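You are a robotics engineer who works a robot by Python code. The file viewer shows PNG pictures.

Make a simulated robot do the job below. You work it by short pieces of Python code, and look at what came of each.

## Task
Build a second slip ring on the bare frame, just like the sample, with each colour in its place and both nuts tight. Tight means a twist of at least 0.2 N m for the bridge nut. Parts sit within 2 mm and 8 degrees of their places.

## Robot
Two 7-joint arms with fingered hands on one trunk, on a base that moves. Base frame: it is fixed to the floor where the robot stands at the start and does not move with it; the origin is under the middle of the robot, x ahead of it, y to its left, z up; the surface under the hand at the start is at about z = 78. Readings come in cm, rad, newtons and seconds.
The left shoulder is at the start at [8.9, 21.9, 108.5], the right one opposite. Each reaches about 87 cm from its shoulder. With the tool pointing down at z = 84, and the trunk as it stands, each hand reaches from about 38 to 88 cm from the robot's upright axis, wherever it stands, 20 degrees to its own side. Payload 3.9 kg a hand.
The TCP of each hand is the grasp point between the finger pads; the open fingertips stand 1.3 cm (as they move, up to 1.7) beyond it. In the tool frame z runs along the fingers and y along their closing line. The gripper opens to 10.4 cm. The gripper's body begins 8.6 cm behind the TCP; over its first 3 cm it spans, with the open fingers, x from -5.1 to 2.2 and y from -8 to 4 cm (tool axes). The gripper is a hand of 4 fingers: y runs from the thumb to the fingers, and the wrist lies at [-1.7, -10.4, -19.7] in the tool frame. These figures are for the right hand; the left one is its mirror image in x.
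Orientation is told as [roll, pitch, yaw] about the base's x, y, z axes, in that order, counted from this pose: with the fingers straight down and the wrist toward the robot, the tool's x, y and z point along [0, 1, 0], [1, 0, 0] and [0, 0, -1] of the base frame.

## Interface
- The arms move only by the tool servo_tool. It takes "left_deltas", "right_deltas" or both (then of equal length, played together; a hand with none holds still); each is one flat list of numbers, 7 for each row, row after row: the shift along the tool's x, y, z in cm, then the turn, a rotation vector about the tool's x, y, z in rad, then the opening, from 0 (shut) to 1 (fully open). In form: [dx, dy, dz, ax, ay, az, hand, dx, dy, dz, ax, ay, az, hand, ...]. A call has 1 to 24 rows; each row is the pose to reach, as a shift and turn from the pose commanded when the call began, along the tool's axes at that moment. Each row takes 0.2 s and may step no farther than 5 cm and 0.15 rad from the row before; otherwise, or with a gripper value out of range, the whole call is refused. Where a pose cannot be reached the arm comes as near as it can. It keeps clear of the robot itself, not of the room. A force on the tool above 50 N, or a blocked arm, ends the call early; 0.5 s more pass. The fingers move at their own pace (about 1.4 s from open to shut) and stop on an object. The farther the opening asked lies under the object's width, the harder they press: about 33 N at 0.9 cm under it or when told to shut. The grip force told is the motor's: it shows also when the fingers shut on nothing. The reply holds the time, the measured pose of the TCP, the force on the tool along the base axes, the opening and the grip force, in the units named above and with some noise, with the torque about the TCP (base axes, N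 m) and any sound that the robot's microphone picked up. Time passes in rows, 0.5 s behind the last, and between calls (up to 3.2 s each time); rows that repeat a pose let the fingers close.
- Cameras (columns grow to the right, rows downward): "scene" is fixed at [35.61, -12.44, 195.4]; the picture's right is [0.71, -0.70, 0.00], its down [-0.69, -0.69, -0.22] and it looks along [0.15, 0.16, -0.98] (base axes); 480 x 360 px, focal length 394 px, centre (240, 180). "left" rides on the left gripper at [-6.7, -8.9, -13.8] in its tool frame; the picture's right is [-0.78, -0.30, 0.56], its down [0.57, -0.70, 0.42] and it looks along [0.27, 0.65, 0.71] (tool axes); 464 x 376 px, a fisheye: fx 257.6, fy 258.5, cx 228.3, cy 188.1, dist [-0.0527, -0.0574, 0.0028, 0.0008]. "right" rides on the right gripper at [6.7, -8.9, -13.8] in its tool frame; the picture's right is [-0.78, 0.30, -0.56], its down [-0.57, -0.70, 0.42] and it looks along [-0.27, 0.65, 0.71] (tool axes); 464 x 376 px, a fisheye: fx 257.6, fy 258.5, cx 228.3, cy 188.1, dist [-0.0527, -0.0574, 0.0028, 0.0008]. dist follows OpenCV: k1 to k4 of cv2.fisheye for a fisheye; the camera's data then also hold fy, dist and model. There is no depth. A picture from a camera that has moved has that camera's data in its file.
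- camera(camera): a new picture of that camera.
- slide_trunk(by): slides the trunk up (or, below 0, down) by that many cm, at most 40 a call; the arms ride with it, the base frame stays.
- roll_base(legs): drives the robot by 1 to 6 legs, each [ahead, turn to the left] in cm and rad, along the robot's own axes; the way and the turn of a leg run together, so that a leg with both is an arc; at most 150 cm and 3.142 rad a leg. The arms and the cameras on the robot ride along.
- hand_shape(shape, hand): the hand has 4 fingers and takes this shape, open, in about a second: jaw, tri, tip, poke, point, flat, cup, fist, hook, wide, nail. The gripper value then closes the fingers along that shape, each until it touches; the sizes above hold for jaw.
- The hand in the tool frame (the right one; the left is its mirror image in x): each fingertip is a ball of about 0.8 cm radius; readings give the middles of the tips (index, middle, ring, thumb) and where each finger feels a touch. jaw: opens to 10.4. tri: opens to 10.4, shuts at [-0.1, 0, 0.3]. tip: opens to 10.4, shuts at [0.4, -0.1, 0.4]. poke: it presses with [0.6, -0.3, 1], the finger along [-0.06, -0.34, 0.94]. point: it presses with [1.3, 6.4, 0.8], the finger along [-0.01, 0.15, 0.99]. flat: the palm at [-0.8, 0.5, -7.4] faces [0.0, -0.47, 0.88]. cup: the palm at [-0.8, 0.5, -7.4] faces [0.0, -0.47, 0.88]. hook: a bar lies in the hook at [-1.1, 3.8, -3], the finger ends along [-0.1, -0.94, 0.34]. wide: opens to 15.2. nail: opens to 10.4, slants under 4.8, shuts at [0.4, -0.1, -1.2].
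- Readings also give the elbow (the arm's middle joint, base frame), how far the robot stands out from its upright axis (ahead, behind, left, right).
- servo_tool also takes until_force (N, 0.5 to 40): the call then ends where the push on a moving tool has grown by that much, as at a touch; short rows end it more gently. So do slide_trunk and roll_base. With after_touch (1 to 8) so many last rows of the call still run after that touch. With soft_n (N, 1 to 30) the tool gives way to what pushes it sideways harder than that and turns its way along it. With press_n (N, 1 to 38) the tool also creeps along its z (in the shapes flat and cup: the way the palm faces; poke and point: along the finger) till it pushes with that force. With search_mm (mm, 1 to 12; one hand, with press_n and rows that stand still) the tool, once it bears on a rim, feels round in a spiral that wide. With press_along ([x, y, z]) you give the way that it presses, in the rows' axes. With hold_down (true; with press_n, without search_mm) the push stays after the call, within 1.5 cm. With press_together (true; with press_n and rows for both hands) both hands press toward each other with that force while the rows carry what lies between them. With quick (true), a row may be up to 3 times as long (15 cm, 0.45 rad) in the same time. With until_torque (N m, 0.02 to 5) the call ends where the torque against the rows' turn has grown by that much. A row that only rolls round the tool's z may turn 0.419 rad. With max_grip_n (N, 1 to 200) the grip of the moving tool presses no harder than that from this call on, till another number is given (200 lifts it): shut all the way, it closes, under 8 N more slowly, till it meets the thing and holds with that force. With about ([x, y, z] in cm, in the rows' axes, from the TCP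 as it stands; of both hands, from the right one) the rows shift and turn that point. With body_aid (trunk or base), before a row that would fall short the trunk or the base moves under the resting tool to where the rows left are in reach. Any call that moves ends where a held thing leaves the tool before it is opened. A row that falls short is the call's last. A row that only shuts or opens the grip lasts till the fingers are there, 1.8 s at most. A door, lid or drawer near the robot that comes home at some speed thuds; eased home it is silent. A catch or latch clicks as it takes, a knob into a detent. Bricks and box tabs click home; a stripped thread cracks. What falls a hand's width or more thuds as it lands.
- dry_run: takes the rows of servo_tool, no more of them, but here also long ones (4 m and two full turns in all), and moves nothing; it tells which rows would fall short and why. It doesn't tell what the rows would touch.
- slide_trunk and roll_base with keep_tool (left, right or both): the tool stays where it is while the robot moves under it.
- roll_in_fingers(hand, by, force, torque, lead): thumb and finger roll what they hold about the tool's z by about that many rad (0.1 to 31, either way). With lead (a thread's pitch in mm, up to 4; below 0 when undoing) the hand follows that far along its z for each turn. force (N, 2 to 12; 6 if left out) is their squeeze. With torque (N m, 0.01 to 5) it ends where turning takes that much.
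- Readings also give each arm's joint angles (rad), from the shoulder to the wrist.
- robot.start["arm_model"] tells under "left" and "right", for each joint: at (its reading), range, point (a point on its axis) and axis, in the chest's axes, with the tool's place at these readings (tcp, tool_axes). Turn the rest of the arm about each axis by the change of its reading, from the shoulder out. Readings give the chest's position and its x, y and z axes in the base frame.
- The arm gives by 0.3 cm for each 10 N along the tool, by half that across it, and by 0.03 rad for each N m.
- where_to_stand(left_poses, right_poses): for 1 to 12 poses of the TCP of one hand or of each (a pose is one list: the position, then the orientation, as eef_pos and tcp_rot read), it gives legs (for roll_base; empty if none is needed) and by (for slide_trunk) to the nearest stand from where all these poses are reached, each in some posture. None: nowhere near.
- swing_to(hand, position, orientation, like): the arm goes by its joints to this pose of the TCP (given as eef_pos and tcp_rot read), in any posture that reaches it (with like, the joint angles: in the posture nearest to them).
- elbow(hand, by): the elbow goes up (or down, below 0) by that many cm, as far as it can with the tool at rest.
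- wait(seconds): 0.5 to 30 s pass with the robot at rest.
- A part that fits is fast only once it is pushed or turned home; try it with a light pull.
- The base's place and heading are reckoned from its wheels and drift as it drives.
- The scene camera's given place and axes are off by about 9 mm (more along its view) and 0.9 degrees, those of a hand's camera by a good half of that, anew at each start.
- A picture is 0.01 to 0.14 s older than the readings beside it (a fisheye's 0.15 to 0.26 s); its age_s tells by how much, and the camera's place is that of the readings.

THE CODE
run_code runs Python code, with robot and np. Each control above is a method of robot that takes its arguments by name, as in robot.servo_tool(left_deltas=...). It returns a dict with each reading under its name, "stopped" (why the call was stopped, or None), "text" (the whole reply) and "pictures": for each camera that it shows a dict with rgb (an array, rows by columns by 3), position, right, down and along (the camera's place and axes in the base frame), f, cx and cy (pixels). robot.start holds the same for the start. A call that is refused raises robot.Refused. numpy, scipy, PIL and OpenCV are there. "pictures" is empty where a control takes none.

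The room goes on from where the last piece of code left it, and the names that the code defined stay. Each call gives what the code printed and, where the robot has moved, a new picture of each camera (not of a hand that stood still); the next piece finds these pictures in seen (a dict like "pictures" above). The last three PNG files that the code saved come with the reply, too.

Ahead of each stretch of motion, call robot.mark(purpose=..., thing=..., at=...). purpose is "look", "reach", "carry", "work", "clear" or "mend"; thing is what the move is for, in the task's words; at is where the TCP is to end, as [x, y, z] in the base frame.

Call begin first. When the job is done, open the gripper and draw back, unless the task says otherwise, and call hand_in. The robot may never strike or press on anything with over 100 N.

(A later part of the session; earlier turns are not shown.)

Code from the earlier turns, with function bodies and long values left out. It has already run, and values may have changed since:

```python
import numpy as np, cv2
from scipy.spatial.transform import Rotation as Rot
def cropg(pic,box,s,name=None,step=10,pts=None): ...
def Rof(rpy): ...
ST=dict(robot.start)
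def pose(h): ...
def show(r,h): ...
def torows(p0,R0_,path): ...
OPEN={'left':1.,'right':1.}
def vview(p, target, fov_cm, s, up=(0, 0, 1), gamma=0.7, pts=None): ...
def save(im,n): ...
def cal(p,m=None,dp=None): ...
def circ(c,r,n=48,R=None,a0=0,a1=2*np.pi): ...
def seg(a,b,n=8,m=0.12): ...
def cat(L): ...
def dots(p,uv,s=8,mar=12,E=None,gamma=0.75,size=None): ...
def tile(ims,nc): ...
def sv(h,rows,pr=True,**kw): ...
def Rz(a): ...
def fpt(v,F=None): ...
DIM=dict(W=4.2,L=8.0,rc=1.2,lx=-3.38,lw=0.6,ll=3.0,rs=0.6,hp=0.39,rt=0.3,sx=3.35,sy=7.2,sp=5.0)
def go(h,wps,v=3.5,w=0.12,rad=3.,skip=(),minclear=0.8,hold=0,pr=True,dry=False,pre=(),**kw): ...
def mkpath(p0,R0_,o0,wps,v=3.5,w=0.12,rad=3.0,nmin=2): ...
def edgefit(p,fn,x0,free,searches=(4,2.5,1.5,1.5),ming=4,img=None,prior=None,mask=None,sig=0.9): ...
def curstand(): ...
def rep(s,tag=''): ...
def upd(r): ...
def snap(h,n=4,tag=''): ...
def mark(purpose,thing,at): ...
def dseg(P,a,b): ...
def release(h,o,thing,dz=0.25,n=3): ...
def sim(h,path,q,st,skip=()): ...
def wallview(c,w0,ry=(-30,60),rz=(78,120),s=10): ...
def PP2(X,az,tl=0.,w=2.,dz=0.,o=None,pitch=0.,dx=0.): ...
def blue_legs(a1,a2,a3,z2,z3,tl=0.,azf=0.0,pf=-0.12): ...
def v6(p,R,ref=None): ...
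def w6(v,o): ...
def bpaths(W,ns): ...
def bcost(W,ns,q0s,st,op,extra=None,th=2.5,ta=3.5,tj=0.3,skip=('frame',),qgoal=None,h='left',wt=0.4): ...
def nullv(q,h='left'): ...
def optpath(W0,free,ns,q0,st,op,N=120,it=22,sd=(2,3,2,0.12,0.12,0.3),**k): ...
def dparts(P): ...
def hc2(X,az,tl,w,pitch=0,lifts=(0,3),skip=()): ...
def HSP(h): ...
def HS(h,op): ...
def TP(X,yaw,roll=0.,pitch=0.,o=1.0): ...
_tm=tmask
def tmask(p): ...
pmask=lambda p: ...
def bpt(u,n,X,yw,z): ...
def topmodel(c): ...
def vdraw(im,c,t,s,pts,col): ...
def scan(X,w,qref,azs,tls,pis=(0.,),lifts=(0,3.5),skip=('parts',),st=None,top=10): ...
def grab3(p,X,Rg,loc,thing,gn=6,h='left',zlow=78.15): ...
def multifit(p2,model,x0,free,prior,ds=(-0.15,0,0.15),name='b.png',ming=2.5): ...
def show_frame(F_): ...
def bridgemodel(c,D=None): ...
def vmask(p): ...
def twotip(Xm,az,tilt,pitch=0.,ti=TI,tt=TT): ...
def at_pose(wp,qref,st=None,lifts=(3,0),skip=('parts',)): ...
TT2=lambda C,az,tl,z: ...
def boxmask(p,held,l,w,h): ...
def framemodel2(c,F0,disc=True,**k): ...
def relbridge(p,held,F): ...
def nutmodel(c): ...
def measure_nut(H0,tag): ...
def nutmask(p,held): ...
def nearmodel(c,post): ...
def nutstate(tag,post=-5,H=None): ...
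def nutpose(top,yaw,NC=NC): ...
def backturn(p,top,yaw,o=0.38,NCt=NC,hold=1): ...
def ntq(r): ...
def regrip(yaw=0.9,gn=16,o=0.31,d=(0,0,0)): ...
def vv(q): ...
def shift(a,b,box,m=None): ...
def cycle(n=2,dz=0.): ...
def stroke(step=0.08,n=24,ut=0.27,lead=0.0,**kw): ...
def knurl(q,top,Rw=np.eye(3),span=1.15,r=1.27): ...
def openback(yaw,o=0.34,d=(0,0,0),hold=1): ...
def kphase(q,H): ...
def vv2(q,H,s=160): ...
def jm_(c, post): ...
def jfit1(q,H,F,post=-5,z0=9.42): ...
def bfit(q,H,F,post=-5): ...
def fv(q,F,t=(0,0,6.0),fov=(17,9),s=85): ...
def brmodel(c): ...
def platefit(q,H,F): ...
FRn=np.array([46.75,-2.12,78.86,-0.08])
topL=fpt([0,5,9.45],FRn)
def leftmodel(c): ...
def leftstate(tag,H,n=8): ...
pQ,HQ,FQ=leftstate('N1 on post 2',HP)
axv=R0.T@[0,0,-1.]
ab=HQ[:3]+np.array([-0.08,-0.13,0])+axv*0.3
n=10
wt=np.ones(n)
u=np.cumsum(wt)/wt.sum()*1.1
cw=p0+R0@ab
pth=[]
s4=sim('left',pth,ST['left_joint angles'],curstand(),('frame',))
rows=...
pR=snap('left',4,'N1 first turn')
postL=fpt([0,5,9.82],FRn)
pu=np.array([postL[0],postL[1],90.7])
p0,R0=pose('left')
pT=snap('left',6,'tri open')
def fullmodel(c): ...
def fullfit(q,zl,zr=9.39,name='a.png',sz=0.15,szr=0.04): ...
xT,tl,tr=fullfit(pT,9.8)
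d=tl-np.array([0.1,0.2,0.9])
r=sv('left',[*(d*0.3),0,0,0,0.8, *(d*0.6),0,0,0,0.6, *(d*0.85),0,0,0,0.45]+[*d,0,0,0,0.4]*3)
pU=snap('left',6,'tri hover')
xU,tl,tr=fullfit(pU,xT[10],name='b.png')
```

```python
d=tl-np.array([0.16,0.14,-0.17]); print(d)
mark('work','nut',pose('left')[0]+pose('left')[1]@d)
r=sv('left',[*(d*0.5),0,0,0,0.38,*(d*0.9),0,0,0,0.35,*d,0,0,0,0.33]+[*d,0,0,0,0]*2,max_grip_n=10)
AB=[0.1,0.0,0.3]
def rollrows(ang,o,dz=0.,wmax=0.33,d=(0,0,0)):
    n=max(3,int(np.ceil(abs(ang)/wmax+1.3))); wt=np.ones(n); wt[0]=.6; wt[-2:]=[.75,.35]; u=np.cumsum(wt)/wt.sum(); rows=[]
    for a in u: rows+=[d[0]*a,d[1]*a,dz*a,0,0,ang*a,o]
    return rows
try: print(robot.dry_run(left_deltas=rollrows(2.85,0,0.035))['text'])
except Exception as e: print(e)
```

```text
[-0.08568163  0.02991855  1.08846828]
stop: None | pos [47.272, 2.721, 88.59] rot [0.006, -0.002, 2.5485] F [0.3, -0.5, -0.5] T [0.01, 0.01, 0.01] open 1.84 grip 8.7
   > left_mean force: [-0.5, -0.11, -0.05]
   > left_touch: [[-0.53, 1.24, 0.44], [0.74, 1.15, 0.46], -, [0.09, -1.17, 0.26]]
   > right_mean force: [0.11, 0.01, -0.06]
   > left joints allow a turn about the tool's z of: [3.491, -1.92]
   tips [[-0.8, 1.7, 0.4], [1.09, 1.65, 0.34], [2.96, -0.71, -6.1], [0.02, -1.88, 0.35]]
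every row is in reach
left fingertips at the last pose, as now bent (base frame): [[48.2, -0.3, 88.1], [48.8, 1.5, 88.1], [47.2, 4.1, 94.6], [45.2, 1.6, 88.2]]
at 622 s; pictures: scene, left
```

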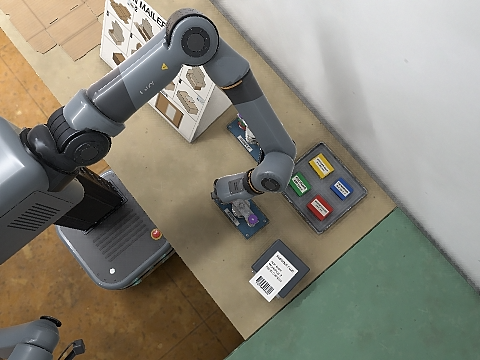

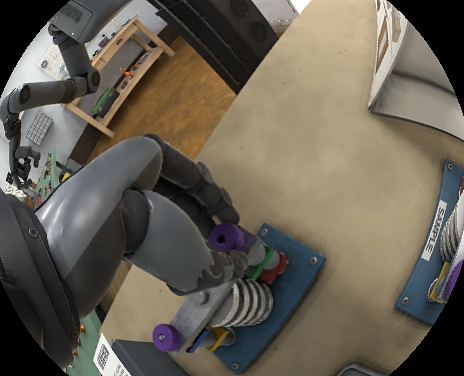

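```python
AB=[0.1,0.05,0.3]
def tstroke(ang=2.85,dz=0.035,ut=0.1,wmax=0.3,**kw):
    y0=ST['left_tcp_rot'][2]
    r=sv('left',rollrows(ang,0,dz,wmax),about=AB,until_torque=ut,pr=False,**kw)
    print('t',r['time'],'turned %.2f'%((y0-r['left_tcp_rot'][2])%(2*np.pi)),'torque %.3f'%ntq(r),'F',r['left_contact_force'],'z',r['left_eef_pos'][2],'open',r['left_opening'],'grip',r['left_gripper_force'],r['stopped'],r.get('heard',''), 'REACH' if 'out of reach' in r['text'] else ''); return r
try: r=tstroke()
except robot.Refused as e: print('refused',e)
pV=snap('left',6,'tri stroke 1'); xV,tl,tr=fullfit(pV,9.72)
```

```text
t 624.6 turned 2.85 torque 0.021 F [-0.5, -1.2, 0.0] z 88.5 open 1.77 grip 10.2 None  
fit [46.681 -2.193 78.856 -0.091  0.006 -0.002  0.079  0.024 -0.027  9.362  9.919] 174 rms 0.45 | left nut in tool [ 0.07  0.14 -0.3 ] right [-9.7   2.27  0.27]
at 625 s; pictures: scene, left, a.png
```

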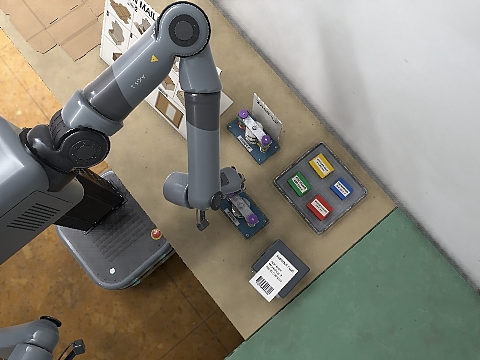

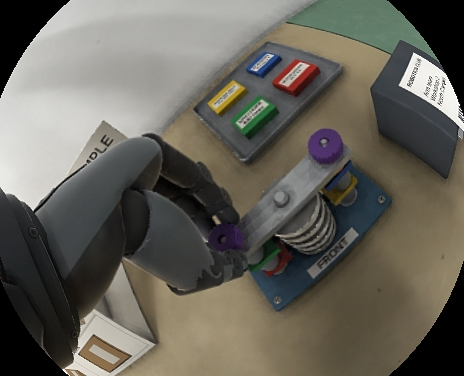

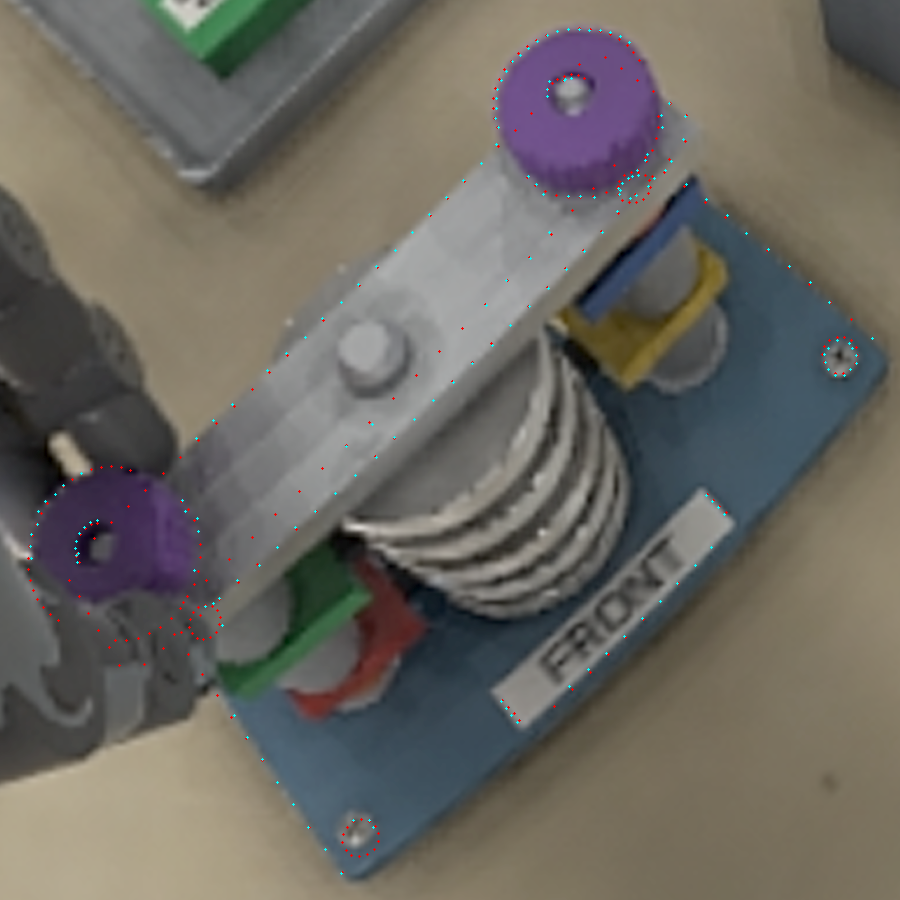

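```python
def tback(ang=2.85,o=0.29,gn=10,d=(0,0,0),close=True):
    rows=[0,0,0,0,0,0,o]+rollrows(-ang,o,d[2],0.4,d)
    if close: rows+=(rows[-7:-1]+[0])
    r=sv('left',rows,about=AB,max_grip_n=gn,pr=False)
    print('   regrip',r['left_eef_pos'],r['left_tcp_rot'][2],'F',r['left_contact_force'],'T',r['left_wrist_torque'][2],'open',r['left_opening'],'grip',r['left_gripper_force'],r.get('left_touch'),r['stopped']); return r
def okgrip(r): 
    t=r.get('left_touch'); return bool(t) and r['left_opening']<2.3 and np.linalg.norm(r['left_contact_force'])<7 and not r['stopped']
for k in range(3):
    r=tback()
    if not okgrip(r): print('check'); break
    r=tstroke()
    if r['stopped'] or np.linalg.norm(r['left_contact_force'])>6: break
pW=snap('left',8,'tri stroke 4'); xW,tl,tr=fullfit(pW,9.6)
save(tile([vview(cal(q),q['pos']+q['R']@[0.1,0.14,0.3],(4,4),110,gamma=0.55) for q in (pV,pW)],2),'b.png')
```

```text
regrip [47.2, 2.84, 88.44] 2.5525 F [-1.8, 1.3, 0.5] T -0.02 open 1.68 grip 8.0 [[-0.48, 0.99, 0.4], [0.82, 0.89, 0.39], None, [0.02, -1.25, 0.31]] None
t 631.5 turned 2.86 torque -0.007 F [3.4, -0.2, 0.2] z 88.31 open 1.67 grip 9.8 None  
   regrip [47.193, 2.689, 88.35] 2.5495 F [0.1, -0.1, 0.0] T -0.05 open 2.03 grip 10.1 [[-0.5, 1.2, 0.39], [0.64, 1.06, 0.35], None, [-0.11, -1.18, 0.22]] None
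t 638.5 turned 2.85 torque 0.020 F [1.8, 1.3, -0.4] z 88.43 open 1.78 grip 10.1 None  
   regrip [47.27, 2.861, 88.4] 2.5505 F [0.6, -0.5, -0.9] T 0.0 open 2.08 grip 7.2 [[-0.64, 1.12, 0.48], [0.7, 1.25, 0.35], None, [0.12, -1.13, 0.21]] None
t 645.5 turned 2.85 torque 0.040 F [0.2, 0.1, 0.6] z 88.44 open 1.69 grip 10.1 None  
fit [46.767 -2.22  78.754 -0.086  0.002 -0.002  0.05   0.031 -0.02   9.382  9.679] 174 rms 0.37 | left nut in tool [ 0.05  0.14 -0.18] right [-9.71  2.28  0.16]
at 645 s; pictures: scene, a.png, b.png
```

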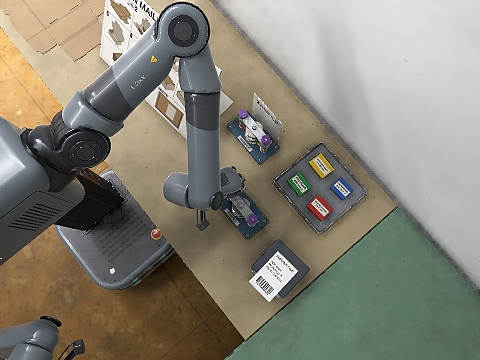

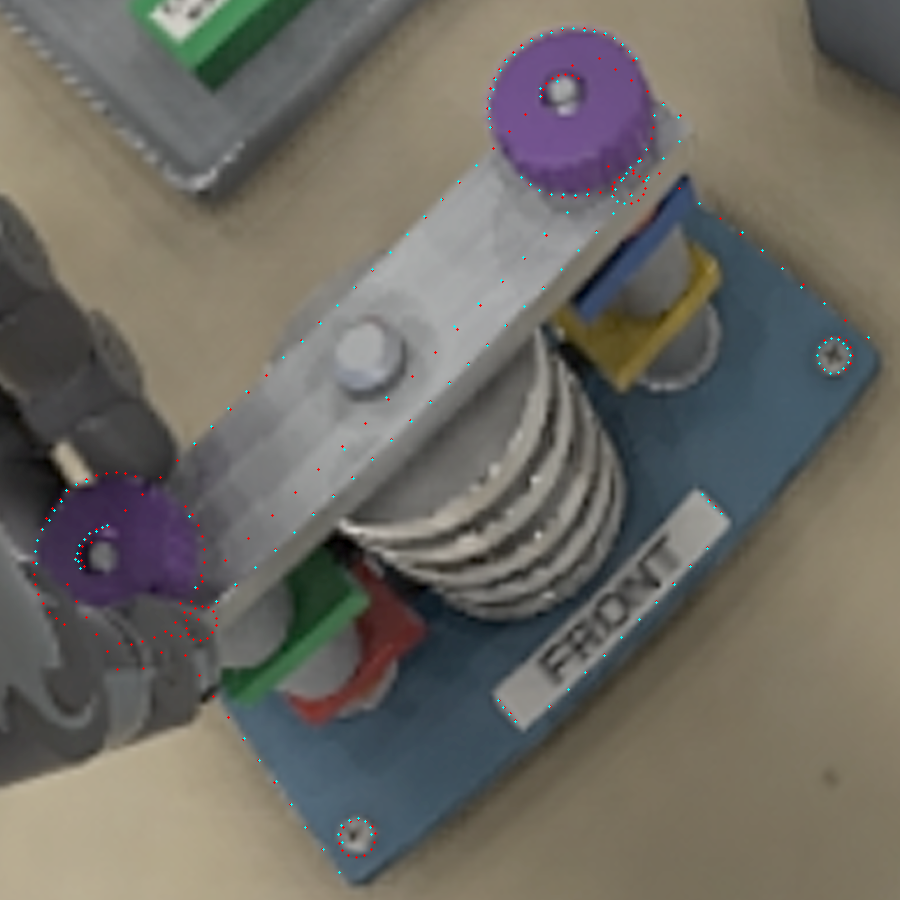

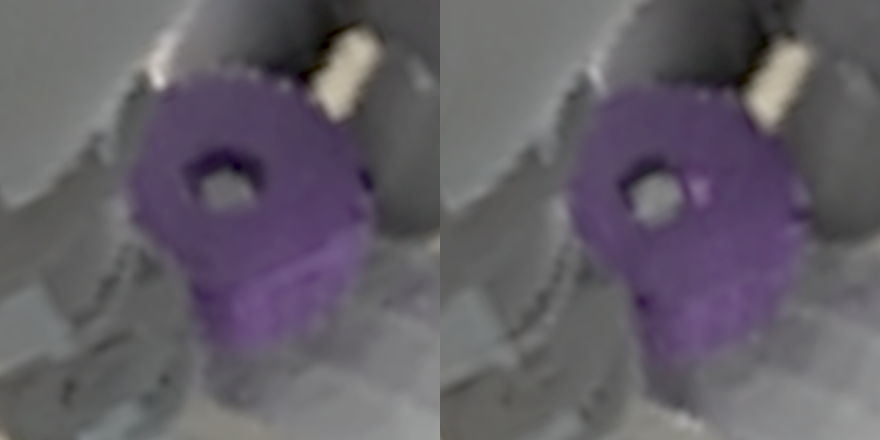

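```python
for k in range(4):
    r=tback()
    if not okgrip(r): print('check'); break
    r=tstroke(dz=0.028)
    if r['stopped'] or np.linalg.norm(r['left_contact_force'])>6 or ntq(r)>0.075: break
pX=snap('left',8,'tri stroke 8'); xX,tl,tr=fullfit(pX,9.45)
save(tile([vview(cal(q),q['pos']+q['R']@[0.1,0.14,0.3],(4,4),110,gamma=0.55) for q in (pW,pX)],2),'b.png')
```

```text
regrip [47.27, 2.861, 88.43] 2.5535 F [0.6, 0.5, 0.3] T 0.02 open 1.65 grip 6.9 [[-0.47, 1.11, 0.34], [0.91, 1.0, 0.43], None, [0.0, -1.2, 0.3]] None
t 652.5 turned 2.85 torque 0.022 F [1.3, -1.8, 0.5] z 88.26 open 1.78 grip 9.8 None  
   regrip [47.26, 2.851, 88.4] 2.5535 F [0.4, 1.1, 0.9] T 0.01 open 1.74 grip 7.9 [[-0.45, 1.17, 0.46], [0.82, 1.1, 0.36], None, [0.0, -1.22, 0.36]] None
t 659.7 turned 2.85 torque 0.021 F [1.8, 0.0, 0.9] z 88.42 open 1.62 grip 10.0 None  
   regrip [47.148, 2.969, 88.35] 2.5505 F [-0.2, 0.5, -0.1] T -0.02 open 1.89 grip 9.7 [[-0.48, 1.1, 0.45], [0.84, 1.08, 0.33], None, [0.06, -1.33, 0.24]] None
t 666.7 turned 2.85 torque 0.003 F [0.0, -3.4, 0.4] z 88.36 open 1.75 grip 10.0 None  
   regrip [47.169, 2.879, 88.31] 2.5505 F [0.7, 1.1, 0.1] T -0.02 open 1.78 grip 10.2 [[-0.61, 1.25, 0.49], [0.77, 1.11, 0.34], None, [0.09, -1.2, 0.28]] None
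t 674.0 turned 2.85 torque 0.072 F [1.3, -1.5, 0.4] z 88.32 open 1.7 grip 10.2 None  
fit [46.83  -2.345 78.82  -0.082 -0.001 -0.001 -0.02   0.023  0.001  9.409  9.476] 175 rms 0.44 | left nut in tool [ 0.09  0.18 -0.11] right [-9.67  2.35  0.  ]
at 674 s; pictures: scene, a.png, b.png
```

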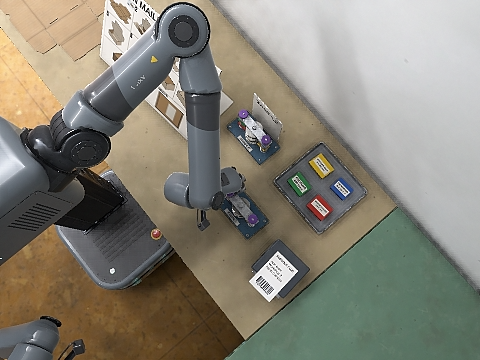

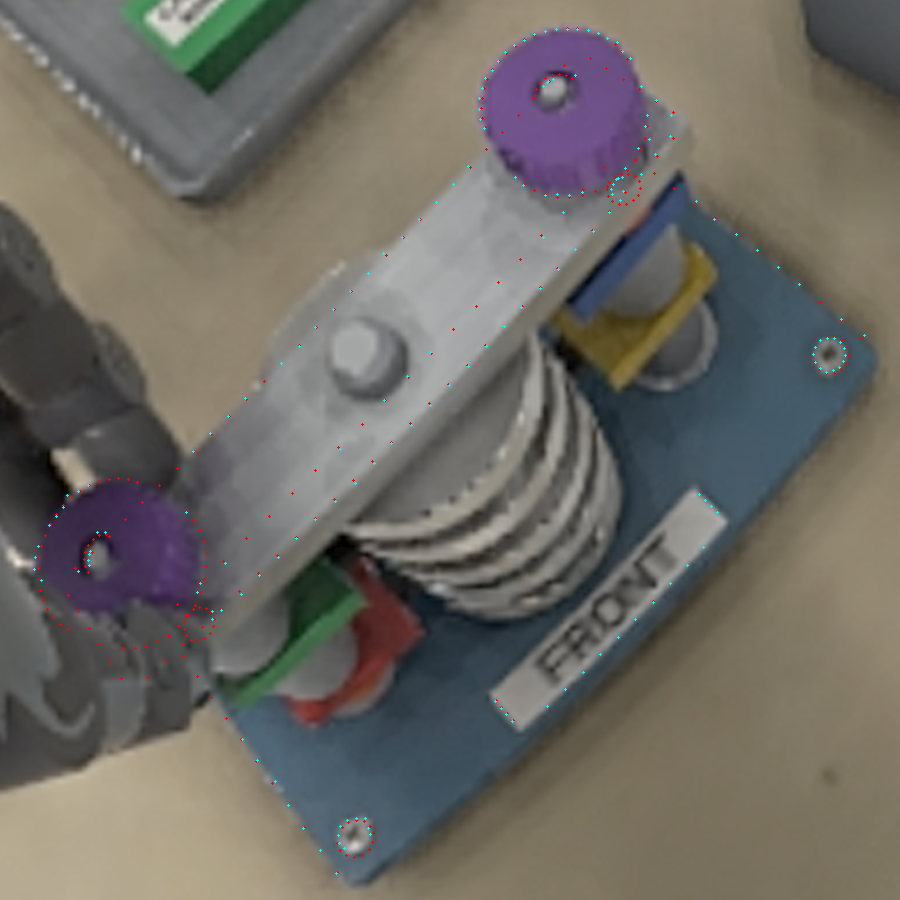

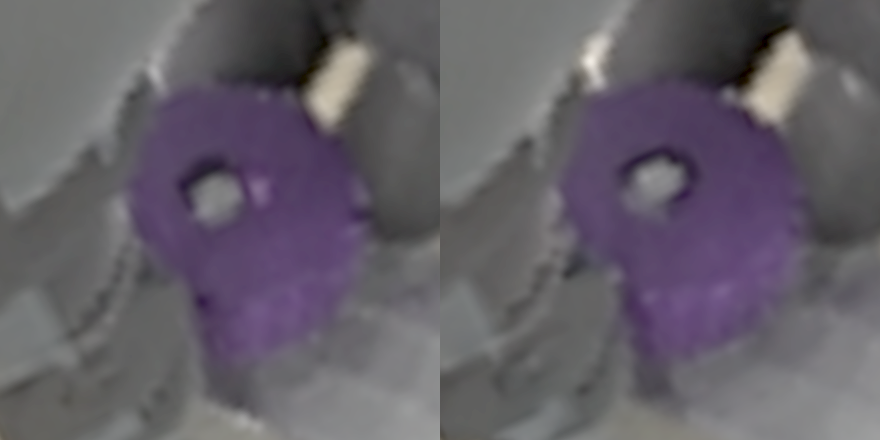

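```python
r=tback(gn=22,d=(0,0,-0.04))
if okgrip(r):
    r=tstroke(dz=0.0,ut=0.15,wmax=0.2)
pY=snap('left',8,'tri stroke 9'); xY,tl,tr=fullfit(pY,9.43)
```

```text
regrip [47.241, 2.8, 88.4] 2.5555 F [1.9, -0.7, 0.8] T -0.04 open 1.81 grip 15.4 [[-0.59, 1.18, 0.4], [0.76, 1.1, 0.37], None, [0.0, -1.17, 0.36]] None
t 682.5 turned 2.85 torque 0.049 F [-0.6, 0.5, 1.6] z 88.27 open 1.13 grip 21.7 None  
fit [46.805 -2.148 78.777 -0.081 -0.001 -0.003  0.03   0.011 -0.012  9.387  9.347] 168 rms 0.38 | left nut in tool [0.06 0.23 0.03] right [-9.71  2.34  0.06]
at 683 s; pictures: scene, left, a.png
```

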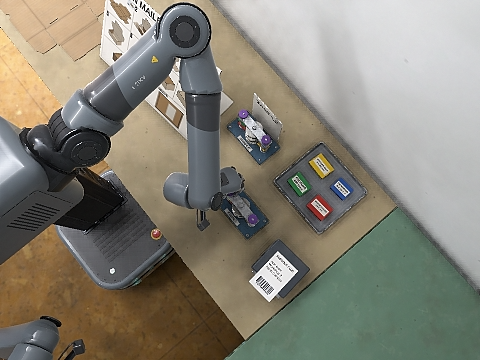

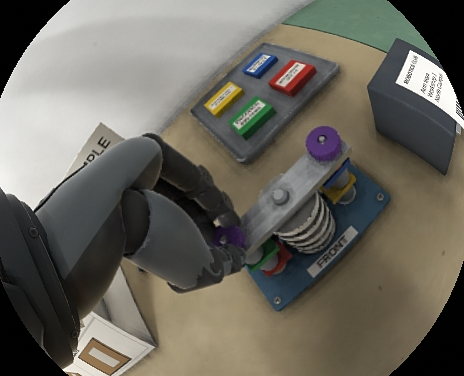

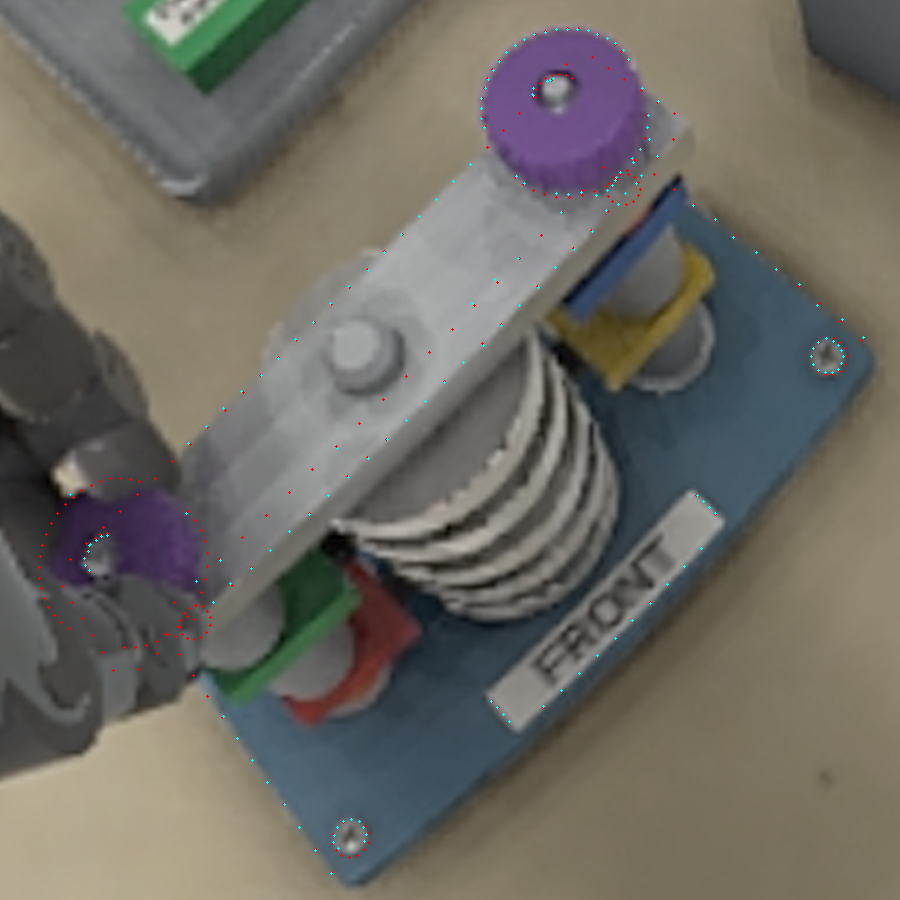

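```python
print(r['left_fingertips'],r.get('left_touch'))
save(tile([vview(cal(q),q['pos']+q['R']@[0.1,0.14,0.3],(5,5),110,gamma=0.55) for q in (pX,pY)],2),'b.png')
```

```text
[[-0.74, 1.32, 0.43], [1.1, 1.24, 0.26], [3.02, -0.37, -6.4], [-0.08, -1.3, 0.23]] [[-0.66, 1.12, 0.42], [1.04, 1.03, 0.2], None, [-0.06, -1.02, 0.16]]
at 683 s; pictures: b.png
```

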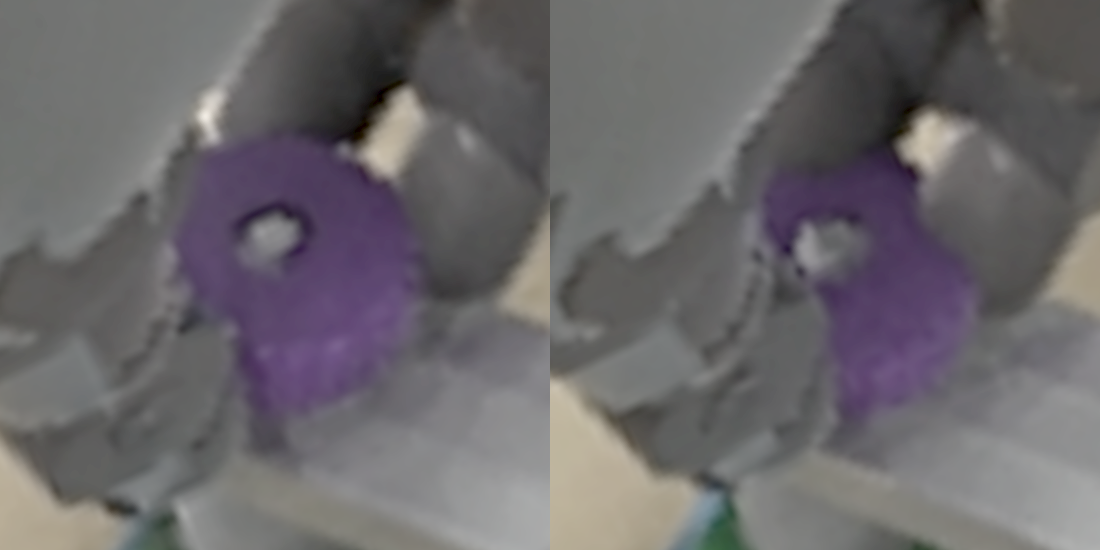

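```python
r=tback(gn=16,o=0.3)
if okgrip(r):
    r=tstroke(dz=0.0,ut=0.1,wmax=0.15)
print(r['left_fingertips'],r.get('left_touch'))
pZ=snap('left',8,'tri stroke 10'); xZ,tl,tr=fullfit(pZ,9.4)
save(tile([vview(cal(q),q['pos']+q['R']@[0.1,0.14,0.3],(5,5),110,gamma=0.55) for q in (pX,pZ)],2),'b.png')
```

```text
regrip [47.208, 2.94, 88.38] 2.5545 F [1.3, 0.2, 0.5] T -0.04 open 1.64 grip 11.3 [[-0.48, 1.09, 0.44], [0.9, 0.98, 0.39], None, [-0.02, -1.25, 0.27]] None
t 689.3 turned 0.54 torque 0.100 F [0.0, 0.2, -0.4] z 88.4 open 1.71 grip 16.4 stopped in row 5 (left hand): the torque grew by the amount asked; the commanded pose is now the measured one  
[[-0.81, 1.47, 0.39], [1.11, 1.38, 0.31], [3.03, -0.43, -6.4], [-0.12, -1.72, 0.28]] [[-0.56, 0.97, 0.42], [0.86, 0.99, 0.31], None, [-0.09, -1.18, 0.3]]
fit [46.554 -2.225 78.73  -0.082  0.001 -0.001  0.06   0.031 -0.015  9.395  9.341] 107 rms 0.44 | left nut in tool [0.15 0.06 0.09] right [ 5.14 -8.6   0.09]
at 689 s; pictures: scene, left, a.png, b.png
```

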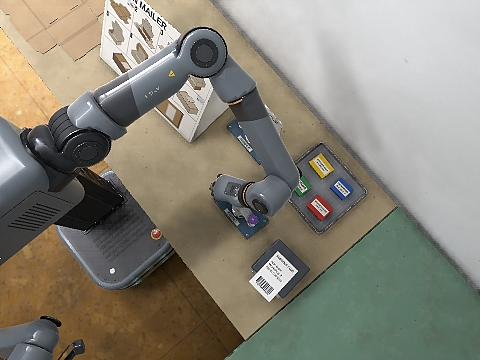

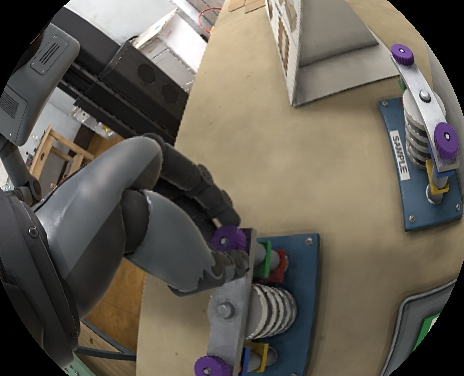

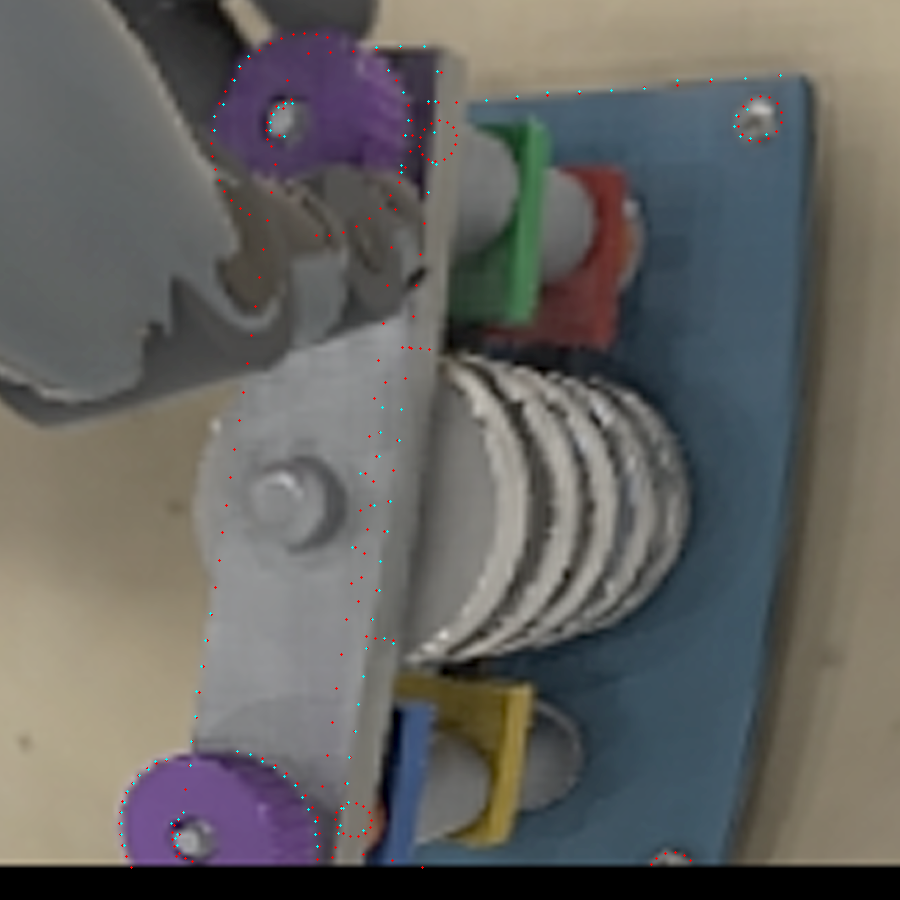

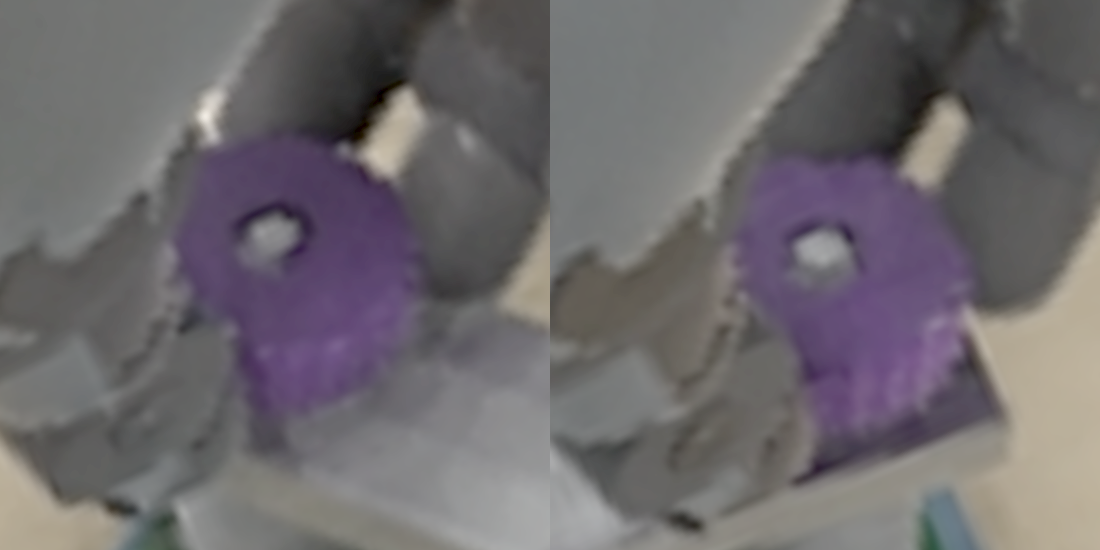

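```python
def tighten(ut,step=0.06,n=20,gn=30,lead_in=0):
    y0=ST['left_tcp_rot'][2]; rows=[0,0,0,0,0,0,0]*lead_in
    for i in range(1,n+1): rows+=[0,0,0,0,0,step*i,0]
    r=sv('left',rows,about=AB,until_torque=ut,max_grip_n=gn)
    print('t',r['time'],'turned %.2f'%((y0-r['left_tcp_rot'][2]+1)%(2*np.pi)-1),'torque %.3f'%ntq(r)); return r
r=tighten(0.22,0.06,22,30)
```

```text
stop: None | pos [47.185, 2.569, 88.28] rot [0.002, 0.009, 0.6885] F [1.6, -0.9, 0.4] T [0.05, -0.03, 0.1] open 0.78 grip 30.1
   > left_touch: [[-0.76, 1.03, 0.43], [0.98, 0.89, 0.35], -, [-0.55, -0.83, 0.27]]
   > left joints allow a turn about the tool's z of: [1.745, -3.491]
   tips [[-0.88, 1.13, 0.48], [1.14, 0.88, 0.27], [3.03, -0.43, -6.4], [-0.75, -1.08, 0.22]]
t 695.2 turned 1.32 torque 0.101
at 695 s; pictures: scene, left
```

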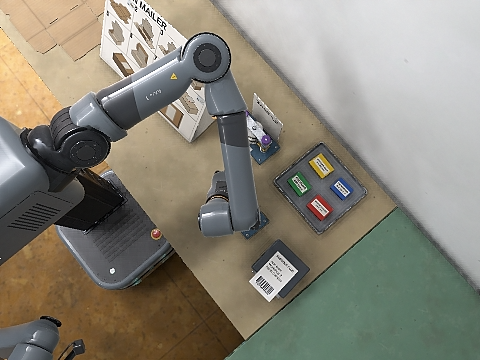

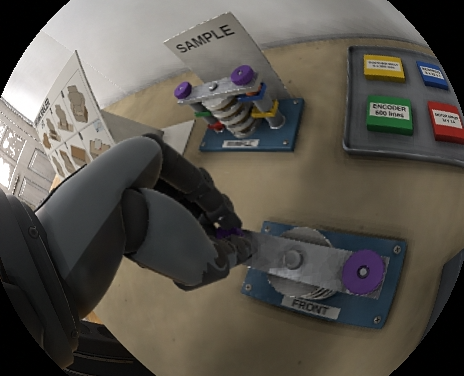

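```python
for k in range(2):
    r=upd(robot.wait(seconds=0.5)); print(r['time'],r['left_wrist_torque'],r['left_mean force'],r['left_opening'],r['left_fingertips'],r.get('left_touch'))
pA=snap('left',8,'tri hard')
save(vview(cal(pA),pA['pos']+pA['R']@[0.1,0.14,0.3],(7,7),110,gamma=0.55),'b.png')
```

```text
695.8 [0.06, -0.04, 0.08] [0.38, 0.22, 0.33] 0.78 [[-0.88, 1.13, 0.48], [1.14, 0.88, 0.27], [3.03, -0.43, -6.4], [-0.75, -1.08, 0.22]] [[-0.7, 0.99, 0.41], [0.94, 0.92, 0.38], None, [-0.61, -0.95, 0.29]]
696.5 [0.03, -0.02, 0.05] [0.46, -0.73, 0.77] 0.69 [[-0.88, 1.13, 0.48], [1.11, 0.99, 0.32], [3.03, -0.43, -6.4], [-0.75, -1.08, 0.22]] [[-0.69, 0.96, 0.4], [0.97, 0.88, 0.24], None, [-0.62, -0.85, 0.18]]
at 697 s; pictures: scene, b.png
```

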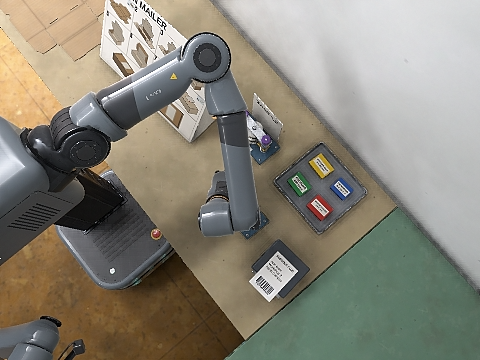

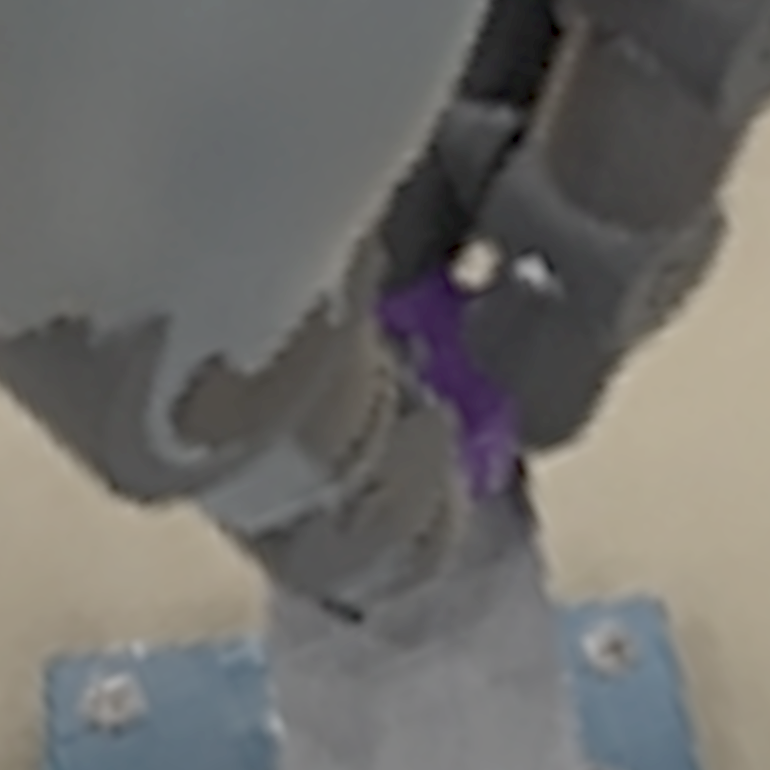

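```python
r=tback(ang=0.9,o=0.3,d=(0,0,0.07),close=False)
def cinch(ut=0.3,step=0.15,n=12,gn=33,hold=3):
    y0=ST['left_tcp_rot'][2]; rows=[0,0,0,0,0,0,0]*hold
    for i in range(1,n+1): rows+=[0,0,0,0,0,step*i,0]
    r=sv('left',rows,about=AB,until_torque=ut,max_grip_n=gn)
    print('t',r['time'],'turned %.2f'%((y0-r['left_tcp_rot'][2]+1)%(2*np.pi)-1),'torque %.3f'%ntq(r)); return r
pB=snap('left',8,'tri open 2'); xB,tl,tr=fullfit(pB,9.38)
```

```text
regrip [47.21, 2.82, 88.27] 1.5935 F [0.7, 0.2, 0.2] T 0.01 open 3.25 grip 0.1 None None
fit [46.639 -2.07  78.852 -0.083  0.001  0.001  0.045  0.01  -0.015  9.39   9.403] 134 rms 0.43 | left nut in tool [ 0.15  0.05 -0.01] right [ 1.16 -9.9   0.03]
at 702 s; pictures: scene, left, a.png
```

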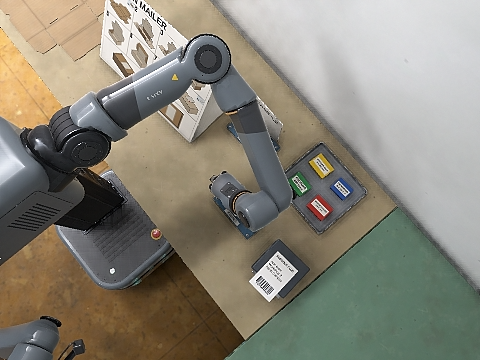

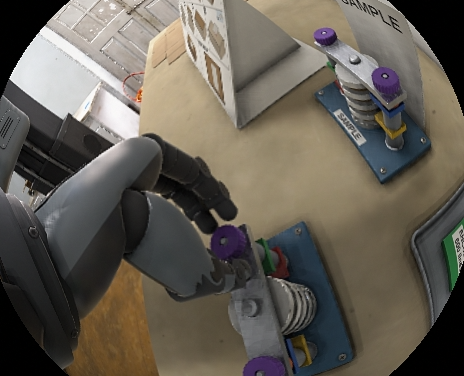

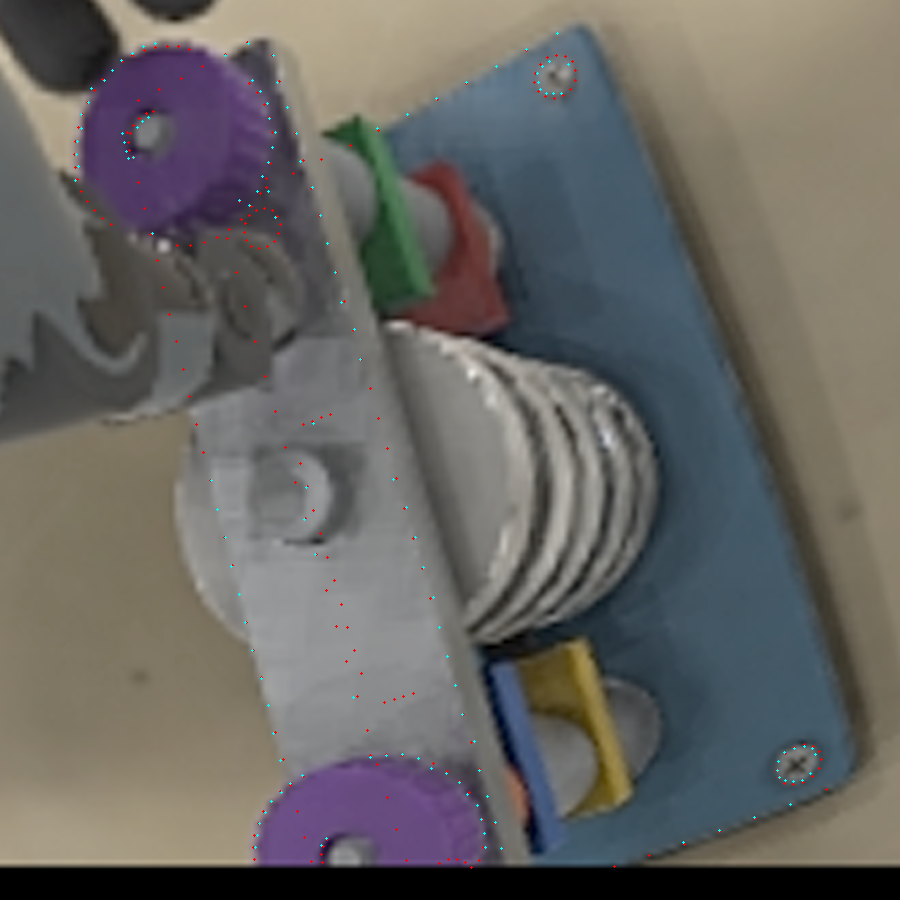

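```python
r=cinch(0.3,0.15,12,30,2)
```

```text
stop: stopped in row 14 (left hand): the held thing left the tool; the commanded pose is now the measured one | pos [47.127, 2.428, 88.49] rot [-0.011, -0.001, -0.1495] F [0.6, -2.3, 1.7] T [0.02, 0.03, 0.03] open 0.0 grip 29.8
   > left_touch: [-, [0.94, -1.15, 0.08], -, -]
   > left joints allow a turn about the tool's z of: [0.873, -4.363]
   > stopped in row 14 (left hand): the held thing left the tool; the commanded pose is now the measured one
   tips [[-0.78, 0.84, 0.42], [1.1, -1.35, -0.75], [2.97, -0.4, -6.53], [-1.3, 1.13, -0.54]]
t 709.6 turned 1.74 torque 0.032
at 710 s; pictures: scene, left
```

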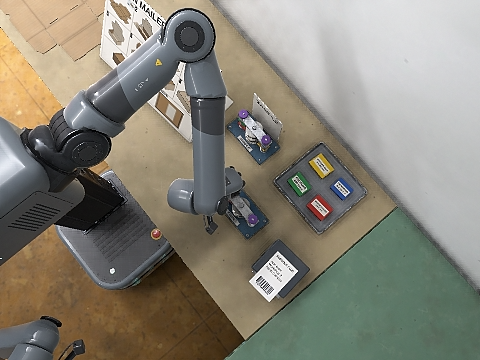

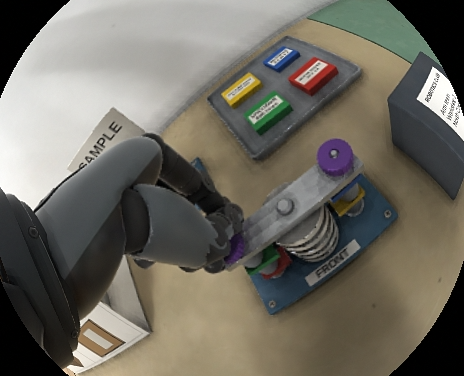

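```python
print(r['text'])
pC=snap('left',8,'tri slipped'); xC,tl,tr=fullfit(pC,9.39,sz=0.02)
im=cropg(pC,(170,180,290,290),8,step=0); save((255*(im/255.)**0.55).astype(np.uint8),'b.png')
```

```text
time: 709.6
left_eef_pos: [46.81, 0.57, 88.49]
left_tcp_rot: [-0.011, -0.001, -0.167]
left_contact_force: [0.6, -2.3, 1.7]
left_wrist_torque: [0.02, 0.03, 0.03]
left_opening: 0.0
left_gripper_force: 29.8
left_shape: tri
left_fingertips: [[-0.78, 0.84, 0.42], [1.1, -1.35, -0.75], [2.97, -0.4, -6.53], [-1.3, 1.13, -0.54]]
left_touch: [-, [0.94, -1.15, 0.08], -, -]
left_joint angles: [0.452, 1.932, -0.96, 2.379, -2.194, 1.408, -0.738]
left_elbow: [57.5, 21.03, 129.97]
right_eef_pos: [-9.04, -10.45, 97.19]
right_tcp_rot: [-0.004, -0.005, -1.922]
right_contact_force: [0.8, -0.6, 0.7]
right_wrist_torque: [-0.02, -0.02, 0.02]
right_opening: 3.45
right_gripper_force: 0.1
right_shape: nail
right_fingertips: [[0.93, 2.4, -1.16], [-1.15, -0.28, -4.55], [-2.93, -0.74, -5.36], [0.09, -2.59, -1.27]]
right_joint angles: [0.248, 0.468, -0.621, 2.377, -0.026, -1.93, 1.019]
right_elbow: [-25.98, 20.2, 95.88]
left joints allow a turn about the tool's z of: [0.873, -4.363]
trunk travel left (down, up): [-66.3, 27.7]
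robot x, y, heading: [8.59, 34.27, -1.644]
stands out: [52.8, 23.5, 57.6, 40.8]
chest position: [8.39, 34.42, 121.03]
chest axes: [[-0.0772, -0.997, -0.0006], [0.997, -0.0772, -0.0002], [0.0001, -0.0006, 1.0]]
stopped in row 14 (left hand): the held thing left the tool; the commanded pose is now the measured one
fit [46.938 -2.265 78.87  -0.079 -0.003  0.001  0.035 -0.003 -0.012  9.419  9.39 ] 189 rms 0.41 | left nut in tool [0.26 0.04 0.04] right [-9.71  0.76  0.08]
at 710 s; pictures: a.png, b.png
```

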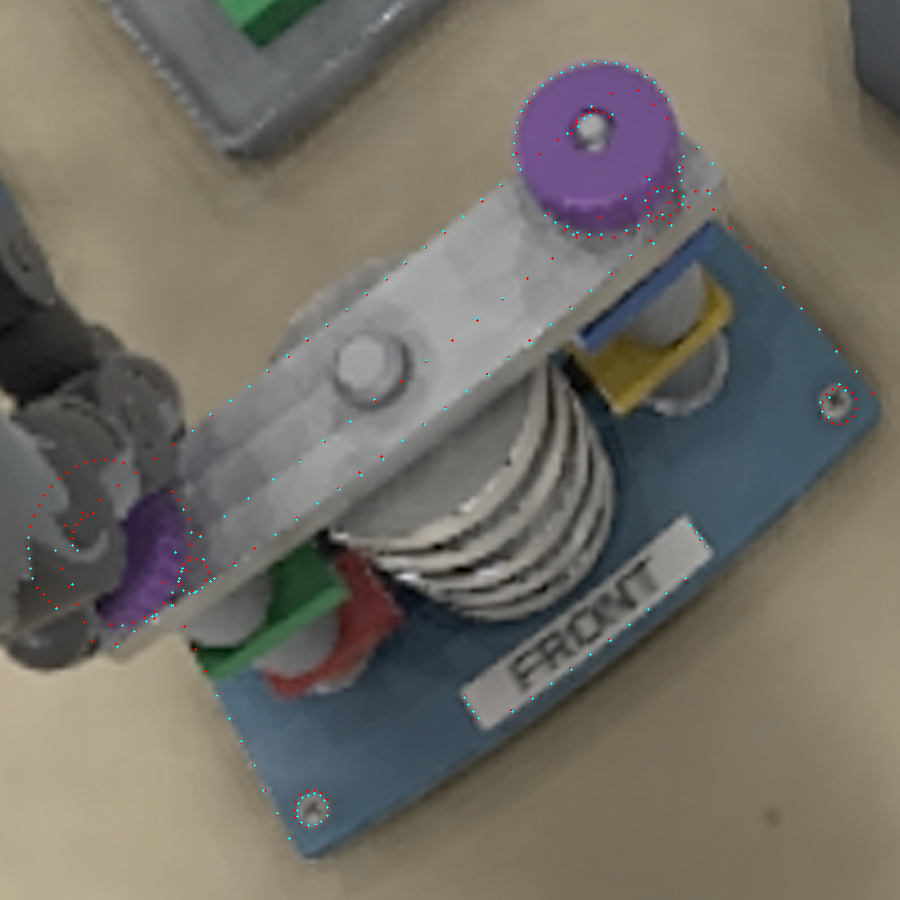

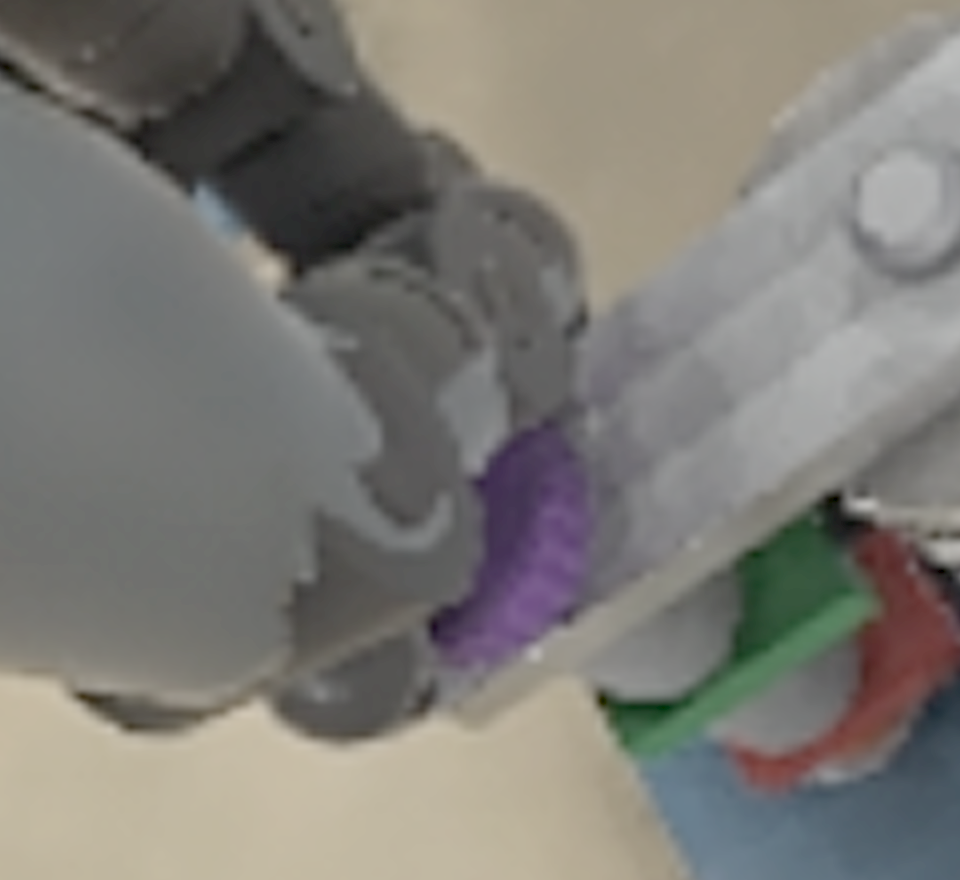

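```python
mark('mend','nut',[postL[0],postL[1],90.6])
p0,R0=pose('left'); Rn=Rof([0,0,0.3]); topL=fpt([0,5,9.39],FRn); NC=np.array([-0.5,-0.02,-1.72])
pgL=topL-Rn@NC; pu=np.r_[pgL[:2],90.6]
path=[(p0+[0,0,0.6],R0,0.0),(p0+[0,0,1.3],R0,0.15)]+mkpath(p0+[0,0,1.3],R0,0.15,[(pu,Rn,0.75)],2,0.13)
r=sv('left',torows(p0,R0,path),max_grip_n=8)
r=upd(robot.hand_shape(shape='nail',hand='left')); OPEN['left']=1.0; show(r,'left'); print(r['left_fingertips'])
pD=snap('left',8,'nail again'); xD,tl,tr=fullfit(pD,9.39,sz=0.05)
```

```text
stop: None | pos [47.16, 3.439, 90.32] rot [0.004, 0.004, 0.3065] F [-0.2, -0.4, 0.9] T [0.03, 0.01, 0.04] open 6.52 grip 0.0
   > left joints allow a turn about the tool's z of: [0.873, -4.363]
   tips [[-1.07, 4.01, 0.47], [1.14, 4.18, 0.35], [2.97, -0.8, -5.38], [0.05, -4.18, 0.3]]
stop: None | pos [47.15, 3.439, 90.32] rot [0.005, 0.005, 0.3045] F [-0.6, 0.3, -0.4] T [-0.01, -0.01, 0.02] open 9.67 grip 0.0
[[-1.18, 5.92, 0.25], [1.13, -0.34, -4.06], [2.97, -0.8, -5.38], [0.03, -6.14, 0.12]]
fit [46.793 -2.07  78.852 -0.083  0.001 -0.002  0.055 -0.017 -0.025  9.386  9.408] 196 rms 0.40 | left nut in tool [-0.63 -0.08  2.09] right [-9.9  -3.85  2.07]
at 715 s; pictures: scene, left, a.png
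```

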